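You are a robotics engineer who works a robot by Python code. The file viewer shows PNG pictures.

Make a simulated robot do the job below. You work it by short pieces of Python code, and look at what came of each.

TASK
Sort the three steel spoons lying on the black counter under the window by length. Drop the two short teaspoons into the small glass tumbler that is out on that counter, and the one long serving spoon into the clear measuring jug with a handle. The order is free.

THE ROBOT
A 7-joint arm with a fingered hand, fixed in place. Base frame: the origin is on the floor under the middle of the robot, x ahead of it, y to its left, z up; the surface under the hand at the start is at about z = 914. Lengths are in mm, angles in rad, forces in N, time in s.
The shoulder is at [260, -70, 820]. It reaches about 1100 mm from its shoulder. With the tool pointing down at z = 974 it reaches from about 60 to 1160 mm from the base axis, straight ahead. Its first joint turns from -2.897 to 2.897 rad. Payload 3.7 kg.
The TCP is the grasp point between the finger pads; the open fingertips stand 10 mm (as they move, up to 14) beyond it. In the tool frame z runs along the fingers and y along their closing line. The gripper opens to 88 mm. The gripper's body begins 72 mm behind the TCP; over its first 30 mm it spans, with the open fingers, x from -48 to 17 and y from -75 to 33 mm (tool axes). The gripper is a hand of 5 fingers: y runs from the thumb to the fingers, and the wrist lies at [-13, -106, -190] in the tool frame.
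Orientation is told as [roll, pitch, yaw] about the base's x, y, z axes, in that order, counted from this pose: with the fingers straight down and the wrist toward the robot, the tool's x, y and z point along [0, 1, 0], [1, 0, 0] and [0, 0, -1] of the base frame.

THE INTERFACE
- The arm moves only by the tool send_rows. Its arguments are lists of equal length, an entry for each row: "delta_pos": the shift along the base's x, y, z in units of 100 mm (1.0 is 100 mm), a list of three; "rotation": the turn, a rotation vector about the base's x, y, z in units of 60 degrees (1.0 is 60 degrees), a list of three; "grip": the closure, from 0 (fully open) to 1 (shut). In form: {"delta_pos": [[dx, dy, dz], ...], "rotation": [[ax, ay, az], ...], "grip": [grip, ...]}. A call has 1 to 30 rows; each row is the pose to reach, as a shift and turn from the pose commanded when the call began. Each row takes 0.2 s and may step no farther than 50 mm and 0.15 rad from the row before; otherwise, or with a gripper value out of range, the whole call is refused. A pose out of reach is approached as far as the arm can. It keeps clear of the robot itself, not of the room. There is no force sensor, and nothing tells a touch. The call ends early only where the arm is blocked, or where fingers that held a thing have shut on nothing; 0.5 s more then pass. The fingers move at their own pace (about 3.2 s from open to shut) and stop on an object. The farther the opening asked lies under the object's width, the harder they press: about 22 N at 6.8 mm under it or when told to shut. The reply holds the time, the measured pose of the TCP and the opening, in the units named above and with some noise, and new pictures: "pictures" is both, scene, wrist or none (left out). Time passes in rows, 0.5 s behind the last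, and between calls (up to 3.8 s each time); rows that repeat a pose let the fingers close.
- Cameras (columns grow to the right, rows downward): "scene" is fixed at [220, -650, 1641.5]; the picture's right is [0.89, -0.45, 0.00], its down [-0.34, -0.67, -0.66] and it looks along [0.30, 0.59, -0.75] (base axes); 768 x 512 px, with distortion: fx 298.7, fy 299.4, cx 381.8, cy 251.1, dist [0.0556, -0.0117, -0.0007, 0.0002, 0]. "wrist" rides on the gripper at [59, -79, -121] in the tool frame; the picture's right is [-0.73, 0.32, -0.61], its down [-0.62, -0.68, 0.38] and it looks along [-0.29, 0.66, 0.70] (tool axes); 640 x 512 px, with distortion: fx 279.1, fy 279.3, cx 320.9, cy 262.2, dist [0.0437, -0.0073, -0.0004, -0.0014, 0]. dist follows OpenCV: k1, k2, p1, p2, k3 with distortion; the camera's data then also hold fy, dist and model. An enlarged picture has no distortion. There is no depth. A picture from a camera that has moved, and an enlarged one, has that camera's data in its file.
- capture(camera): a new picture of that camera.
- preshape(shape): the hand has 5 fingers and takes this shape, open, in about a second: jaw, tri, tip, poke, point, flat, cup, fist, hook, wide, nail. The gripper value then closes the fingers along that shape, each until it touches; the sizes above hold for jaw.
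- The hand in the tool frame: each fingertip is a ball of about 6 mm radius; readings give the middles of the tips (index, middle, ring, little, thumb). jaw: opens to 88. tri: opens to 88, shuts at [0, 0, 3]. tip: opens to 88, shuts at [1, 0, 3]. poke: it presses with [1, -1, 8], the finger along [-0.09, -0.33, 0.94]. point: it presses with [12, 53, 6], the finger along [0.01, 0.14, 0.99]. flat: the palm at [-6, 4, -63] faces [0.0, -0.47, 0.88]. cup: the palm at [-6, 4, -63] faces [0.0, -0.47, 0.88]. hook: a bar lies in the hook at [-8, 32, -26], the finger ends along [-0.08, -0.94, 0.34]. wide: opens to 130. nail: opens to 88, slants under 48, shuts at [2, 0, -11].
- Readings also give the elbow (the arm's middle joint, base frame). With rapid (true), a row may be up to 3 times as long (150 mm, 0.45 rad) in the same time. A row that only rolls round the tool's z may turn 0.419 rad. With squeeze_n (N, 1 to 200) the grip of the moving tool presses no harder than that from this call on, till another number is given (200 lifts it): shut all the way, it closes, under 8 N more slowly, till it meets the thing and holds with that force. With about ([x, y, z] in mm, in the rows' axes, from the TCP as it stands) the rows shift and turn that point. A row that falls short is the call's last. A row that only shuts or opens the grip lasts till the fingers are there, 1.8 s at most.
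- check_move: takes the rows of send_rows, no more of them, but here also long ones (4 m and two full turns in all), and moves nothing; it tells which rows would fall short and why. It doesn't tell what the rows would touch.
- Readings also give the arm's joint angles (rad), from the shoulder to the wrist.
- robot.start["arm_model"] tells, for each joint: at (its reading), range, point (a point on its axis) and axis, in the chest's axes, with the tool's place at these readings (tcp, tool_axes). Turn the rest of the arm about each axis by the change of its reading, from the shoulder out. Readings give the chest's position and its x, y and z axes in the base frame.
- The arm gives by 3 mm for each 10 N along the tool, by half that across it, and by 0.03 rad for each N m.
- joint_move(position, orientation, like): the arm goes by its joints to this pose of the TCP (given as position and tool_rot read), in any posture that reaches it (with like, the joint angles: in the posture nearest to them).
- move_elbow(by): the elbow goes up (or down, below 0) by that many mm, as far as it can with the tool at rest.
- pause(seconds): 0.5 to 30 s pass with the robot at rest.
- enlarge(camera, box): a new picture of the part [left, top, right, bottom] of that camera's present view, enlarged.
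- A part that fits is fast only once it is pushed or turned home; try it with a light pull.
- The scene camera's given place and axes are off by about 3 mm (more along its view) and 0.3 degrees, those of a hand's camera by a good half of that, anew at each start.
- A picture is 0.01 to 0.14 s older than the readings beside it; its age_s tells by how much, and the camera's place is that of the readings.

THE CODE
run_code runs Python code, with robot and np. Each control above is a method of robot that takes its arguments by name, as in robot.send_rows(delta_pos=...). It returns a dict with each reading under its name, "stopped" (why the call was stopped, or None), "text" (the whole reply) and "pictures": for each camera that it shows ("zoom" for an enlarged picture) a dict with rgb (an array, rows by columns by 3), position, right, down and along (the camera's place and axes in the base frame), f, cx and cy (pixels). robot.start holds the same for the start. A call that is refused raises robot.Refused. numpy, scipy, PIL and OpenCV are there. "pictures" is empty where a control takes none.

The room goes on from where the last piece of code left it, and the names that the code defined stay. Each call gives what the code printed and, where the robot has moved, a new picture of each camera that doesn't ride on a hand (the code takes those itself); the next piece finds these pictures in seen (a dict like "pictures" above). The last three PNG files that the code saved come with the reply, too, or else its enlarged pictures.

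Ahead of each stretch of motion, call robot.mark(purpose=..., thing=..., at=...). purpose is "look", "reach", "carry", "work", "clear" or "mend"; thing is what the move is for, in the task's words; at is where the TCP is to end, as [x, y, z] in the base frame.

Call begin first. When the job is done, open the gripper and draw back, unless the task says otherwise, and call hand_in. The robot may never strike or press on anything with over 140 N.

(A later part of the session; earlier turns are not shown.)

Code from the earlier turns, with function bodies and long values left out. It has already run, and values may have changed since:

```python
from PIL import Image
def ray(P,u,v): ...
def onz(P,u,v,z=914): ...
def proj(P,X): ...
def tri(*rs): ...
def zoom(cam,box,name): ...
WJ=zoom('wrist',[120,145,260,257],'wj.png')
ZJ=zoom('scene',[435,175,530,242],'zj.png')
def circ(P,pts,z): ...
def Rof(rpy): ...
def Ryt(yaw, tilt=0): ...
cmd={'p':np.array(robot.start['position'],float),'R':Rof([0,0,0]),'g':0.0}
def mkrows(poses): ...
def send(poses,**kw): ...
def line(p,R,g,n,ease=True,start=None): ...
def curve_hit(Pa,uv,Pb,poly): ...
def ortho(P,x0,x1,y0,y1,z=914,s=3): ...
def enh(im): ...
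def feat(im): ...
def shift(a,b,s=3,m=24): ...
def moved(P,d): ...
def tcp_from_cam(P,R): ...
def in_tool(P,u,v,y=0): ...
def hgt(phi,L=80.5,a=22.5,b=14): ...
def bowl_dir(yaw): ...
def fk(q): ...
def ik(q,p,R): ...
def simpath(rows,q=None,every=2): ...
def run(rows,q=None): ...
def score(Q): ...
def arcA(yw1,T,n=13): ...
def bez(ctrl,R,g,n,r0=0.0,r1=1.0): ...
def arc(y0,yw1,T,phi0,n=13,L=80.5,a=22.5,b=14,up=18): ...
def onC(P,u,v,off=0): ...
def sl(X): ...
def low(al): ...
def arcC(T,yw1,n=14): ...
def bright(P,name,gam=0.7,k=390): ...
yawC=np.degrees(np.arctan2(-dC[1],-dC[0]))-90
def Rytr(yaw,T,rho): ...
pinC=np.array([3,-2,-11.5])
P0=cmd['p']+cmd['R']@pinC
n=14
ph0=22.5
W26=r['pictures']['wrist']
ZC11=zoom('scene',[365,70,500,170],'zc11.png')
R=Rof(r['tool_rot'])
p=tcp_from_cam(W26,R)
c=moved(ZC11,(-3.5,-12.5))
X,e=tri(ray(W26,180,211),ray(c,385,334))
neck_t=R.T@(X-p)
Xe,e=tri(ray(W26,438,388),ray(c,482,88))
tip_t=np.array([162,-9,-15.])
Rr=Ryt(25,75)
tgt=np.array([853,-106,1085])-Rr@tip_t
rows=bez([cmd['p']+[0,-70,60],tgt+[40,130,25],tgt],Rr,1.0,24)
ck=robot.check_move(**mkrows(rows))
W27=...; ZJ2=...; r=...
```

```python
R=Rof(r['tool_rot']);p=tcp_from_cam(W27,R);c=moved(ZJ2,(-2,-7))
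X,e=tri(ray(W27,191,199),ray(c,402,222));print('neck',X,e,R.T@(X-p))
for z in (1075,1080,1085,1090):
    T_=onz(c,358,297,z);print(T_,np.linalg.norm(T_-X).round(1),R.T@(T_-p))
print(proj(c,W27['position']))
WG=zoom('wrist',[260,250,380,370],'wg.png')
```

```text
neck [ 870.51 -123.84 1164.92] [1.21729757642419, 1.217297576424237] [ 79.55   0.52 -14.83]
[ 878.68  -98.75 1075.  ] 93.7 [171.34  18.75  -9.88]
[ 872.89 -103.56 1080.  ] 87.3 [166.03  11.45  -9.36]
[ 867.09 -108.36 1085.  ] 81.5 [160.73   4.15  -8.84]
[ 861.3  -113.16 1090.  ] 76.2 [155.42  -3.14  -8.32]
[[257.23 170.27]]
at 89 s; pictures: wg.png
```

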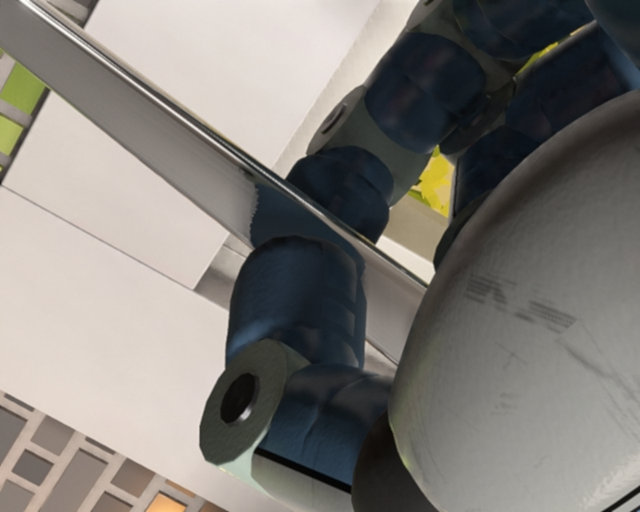

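```python
tip_t=np.array([161,4,-9.]);Rr=Ryt(24,69);tgt=np.array([850,-100,936])-Rr@tip_t
print(tgt,'cam',tgt+Rr@np.array([59,-79,-121]))
robot.mark(purpose='carry',thing='long serving spoon',at=tgt.tolist())
r=send(line(tgt,Rr,1.0,10))
ZJ3=zoom('scene',[420,135,570,245],'zj3.png')
if r['stopped'] is None:
    robot.mark(purpose='clear',thing='long serving spoon',at=[760,-60,1230])
    r=send([(tgt,Rr,0.5)],pictures='wrist')
    W28=r['pictures']['wrist'];Image.fromarray(W28['rgb']).save('w28.png')
    ZJ4=zoom('scene',[420,135,570,245],'zj4.png')
```

```text
[ 873.23 -162.01 1083.08] cam [ 746.51  -71.63 1071.36]
t: 91.9
position: [872.6, -162.6, 1083.8]
tool_rot: [-1.207, -0.001, 0.423]
finger_gap: 0.2
shape: nail
fingertips: [[3.2, 1.7, -11.6], [-6.9, -2.2, -48.9], [-20.5, -3.9, -54.9], [-30.8, -4.3, -58.9], [2.9, -7.2, -12.5]]
joint angles: [-1.415, 0.449, -1.726, 1.96, -0.272, 0.005, -0.609]
elbow: [329.2, 119.0, 1241.8]
joints allow a turn about the tool's z of: [4.363, -2.967]
chest position: [260.7, 0.5, 819.0]
chest axes: [[1.0, 0.0, -0.0011], [0.0, 1.0, -0.0001], [0.0011, 0.0001, 1.0]]
stopped None cmd [ 873.23 -162.01 1083.08]
t: 93.6
position: [872.3, -162.3, 1083.6]
tool_rot: [-1.205, 0.0, 0.423]
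finger_gap: 42.8
shape: nail
fingertips: [[0.3, 28.2, -11.2], [-6.8, -3.1, -39.4], [-21.0, -5.9, -47.0], [-31.1, -6.0, -52.3], [-0.3, -27.7, -11.0]]
joint angles: [-1.417, 0.447, -1.728, 1.958, -0.272, 0.007, -0.609]
elbow: [329.2, 117.7, 1244.2]
joints allow a turn about the tool's z of: [4.363, -2.967]
chest position: [260.6, 0.5, 819.0]
chest axes: [[1.0, 0.0, -0.001], [0.0, 1.0, -0.0001], [0.001, 0.0001, 1.0]]
stopped None cmd [ 873.23 -162.01 1083.08]
at 94 s; pictures: scene, zj3.png, w28.png, zj4.png
```

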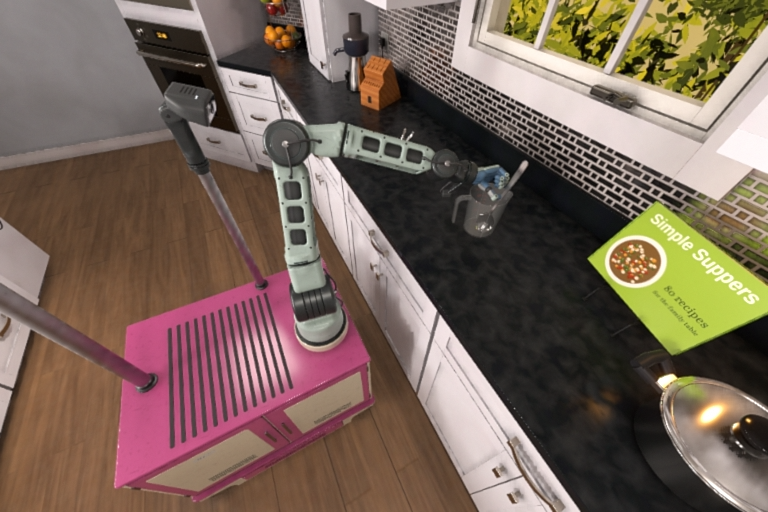

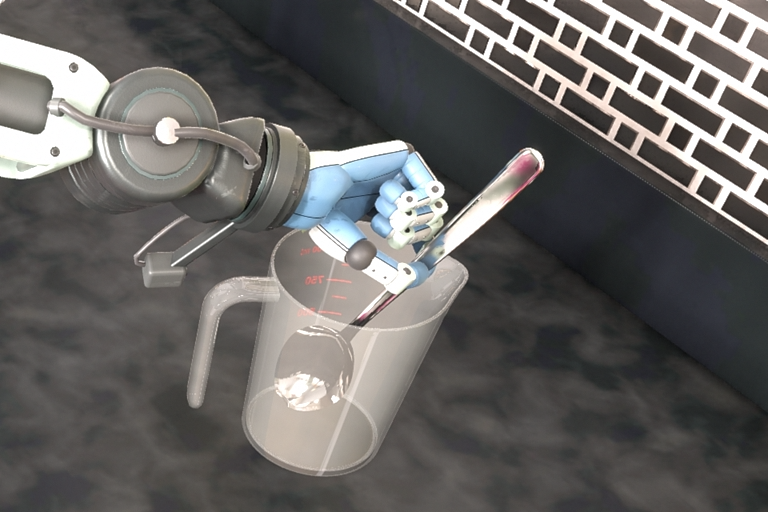

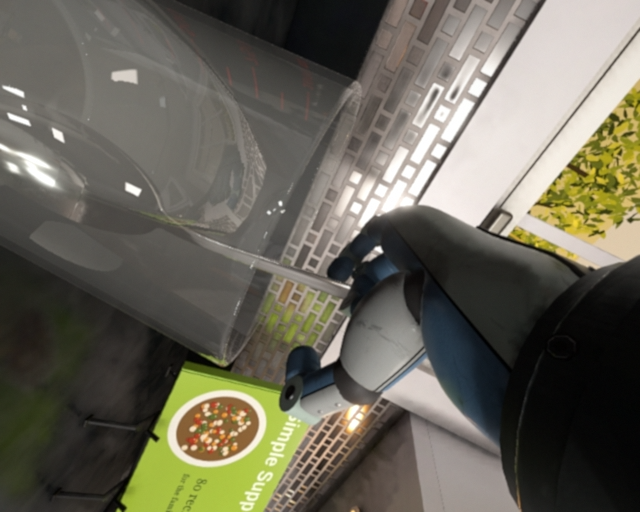

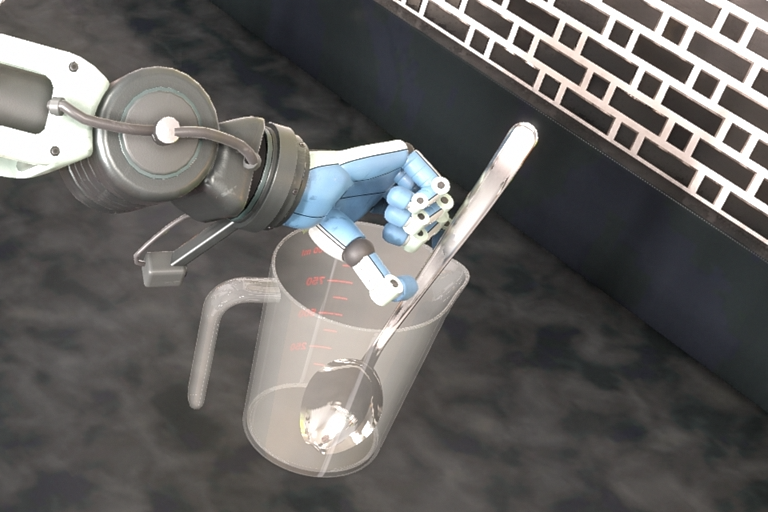

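```python
W29=robot.capture(camera='wrist')['pictures']['wrist'];bright(W29,'w29.png',0.7,300)
ZJ5=zoom('scene',[440,140,560,245],'zj5.png')
WG=zoom('wrist',[220,200,460,430],'wg.png');bright(WG,'wg.png',0.7,300)
```

```text
at 94 s; pictures: w29.png, zj5.png, wg.png
```

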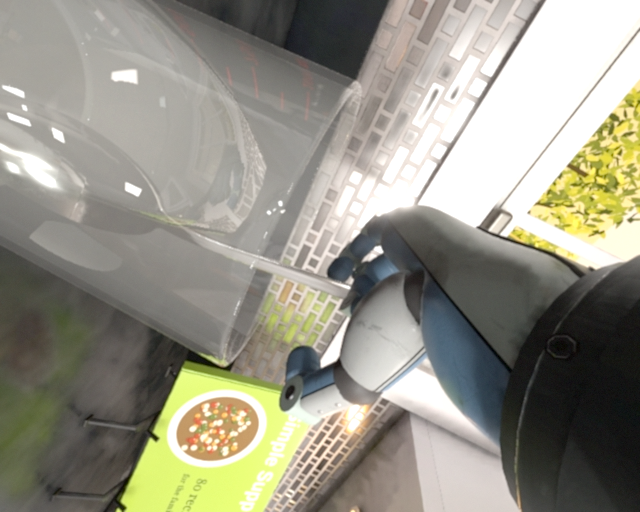

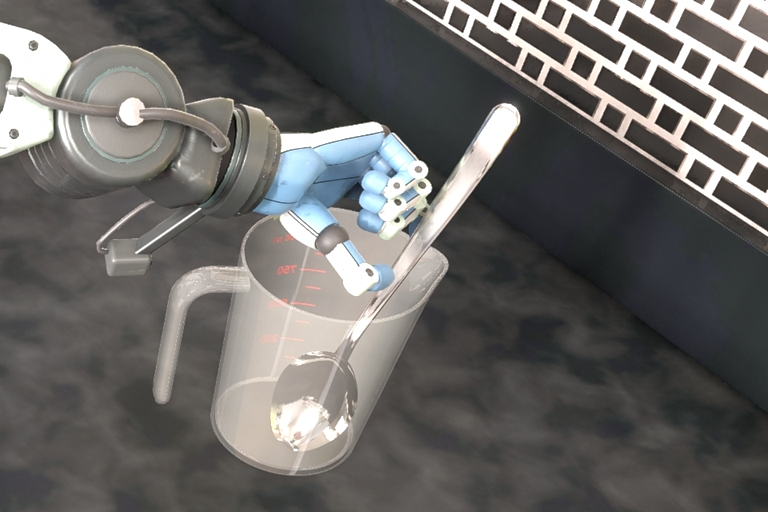

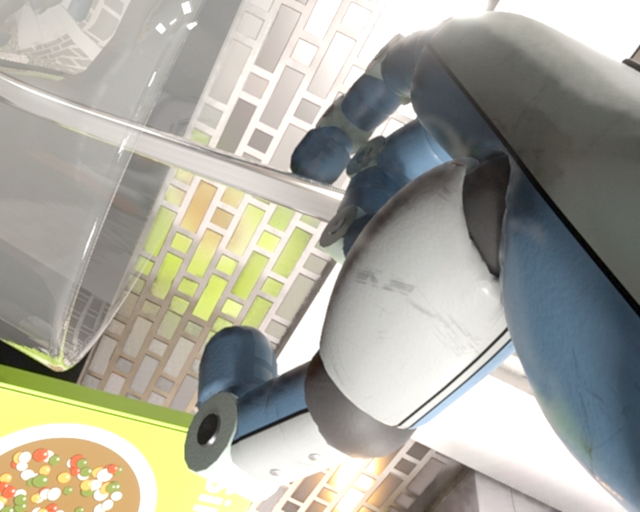

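```python
end=np.array([810,-90,1240.])
robot.mark(purpose='clear',thing='long serving spoon',at=end.tolist())
rows=bez([cmd['p']+[-25,40,45],end],Ryt(30,55),lambda t:0.5 if t<0.25 else 0.0,11,r0=0.15)
Q=run(rows);print(score(Q),Q[-1],fk(Q[-1])[2][3].round())
r=send(rows)
```

```text
(1.21, 0.3, 0.11) [-2.14  0.25 -2.26  1.64 -0.1   0.6  -0.84] [ 238.   25. 1279.]
t: 96.1
position: [811.0, -91.5, 1241.4]
tool_rot: [-0.96, 0.003, 0.527]
finger_gap: 85.8
shape: nail
fingertips: [[1.3, 48.8, 2.3], [-6.8, -3.1, -39.4], [-20.9, -5.9, -46.0], [-30.9, -5.8, -51.3], [0.6, -49.6, 1.5]]
joint angles: [-2.114, 0.262, -2.248, 1.632, -0.068, 0.604, -0.869]
elbow: [241.1, 26.8, 1275.1]
joints allow a turn about the tool's z of: [4.014, -1.745]
chest position: [260.5, 0.4, 819.0]
chest axes: [[1.0, 0.0, -0.0009], [0.0, 1.0, 0.0001], [0.0009, -0.0001, 1.0]]
stopped None cmd [ 810.  -90. 1240.]
at 96 s; pictures: scene
```

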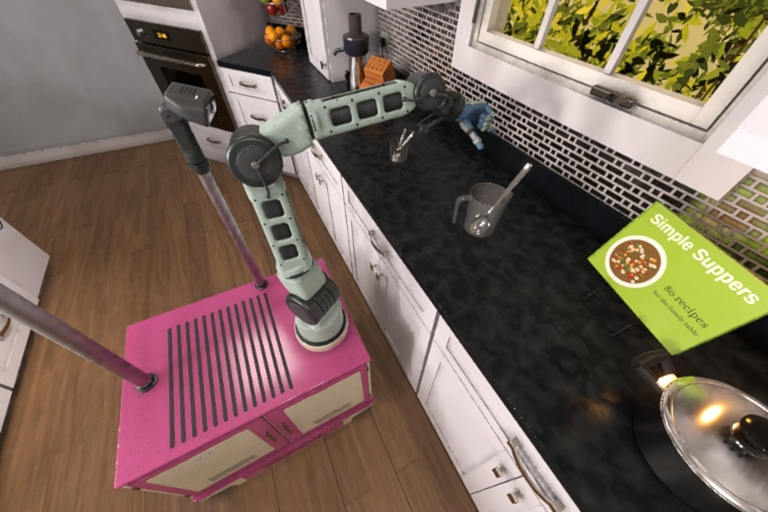

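```python
F1=zoom('scene',[435,150,560,245],'f1.png')
F2=zoom('scene',[365,112,445,172],'f2.png')
F3=zoom('scene',[435,175,530,242],'f3.png')
```

```text
at 96 s; pictures: f1.png, f2.png, f3.png
```

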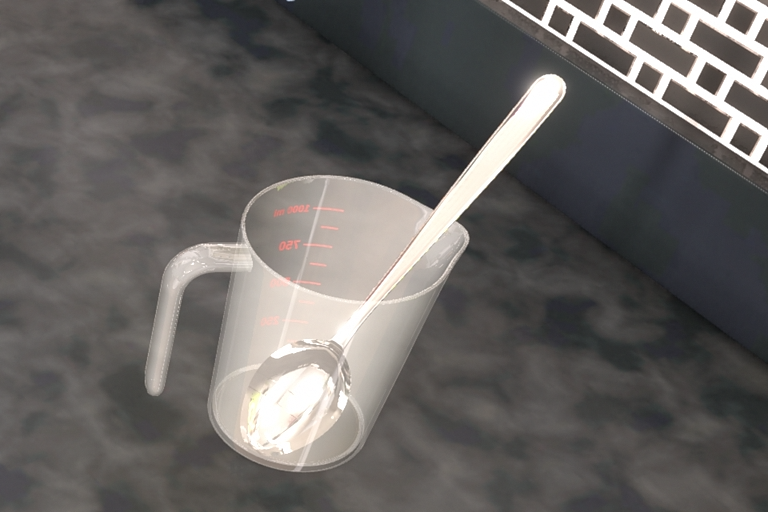

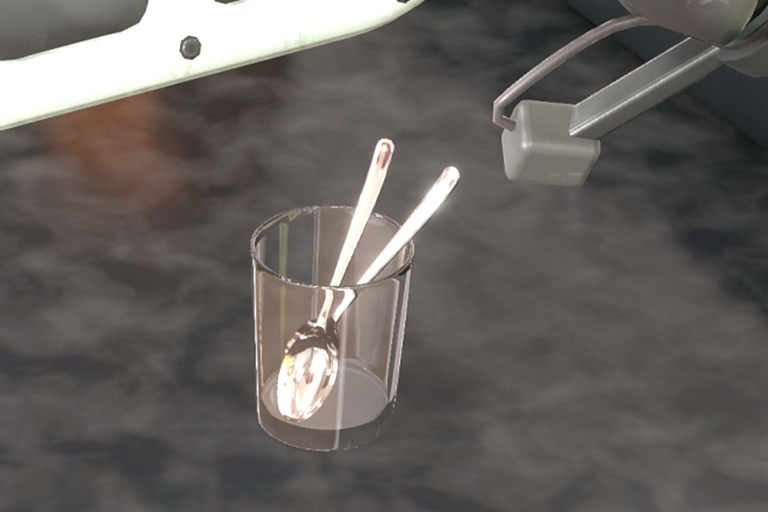

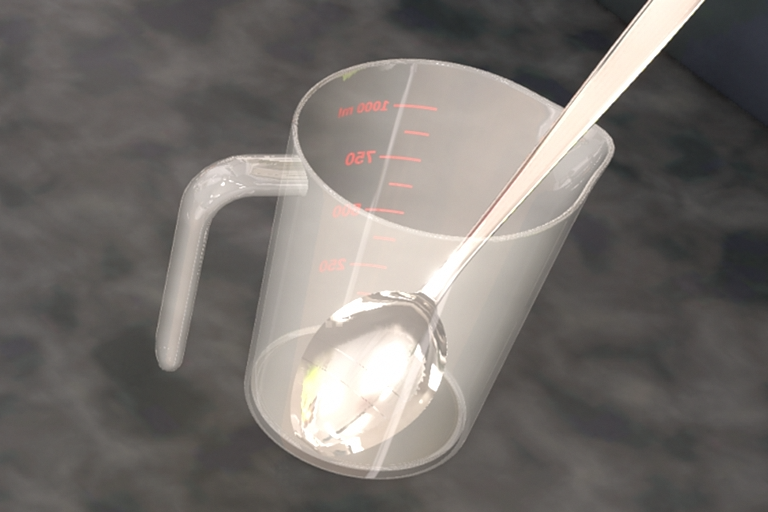

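Request:
hand_in()

```text
Handed in.
```

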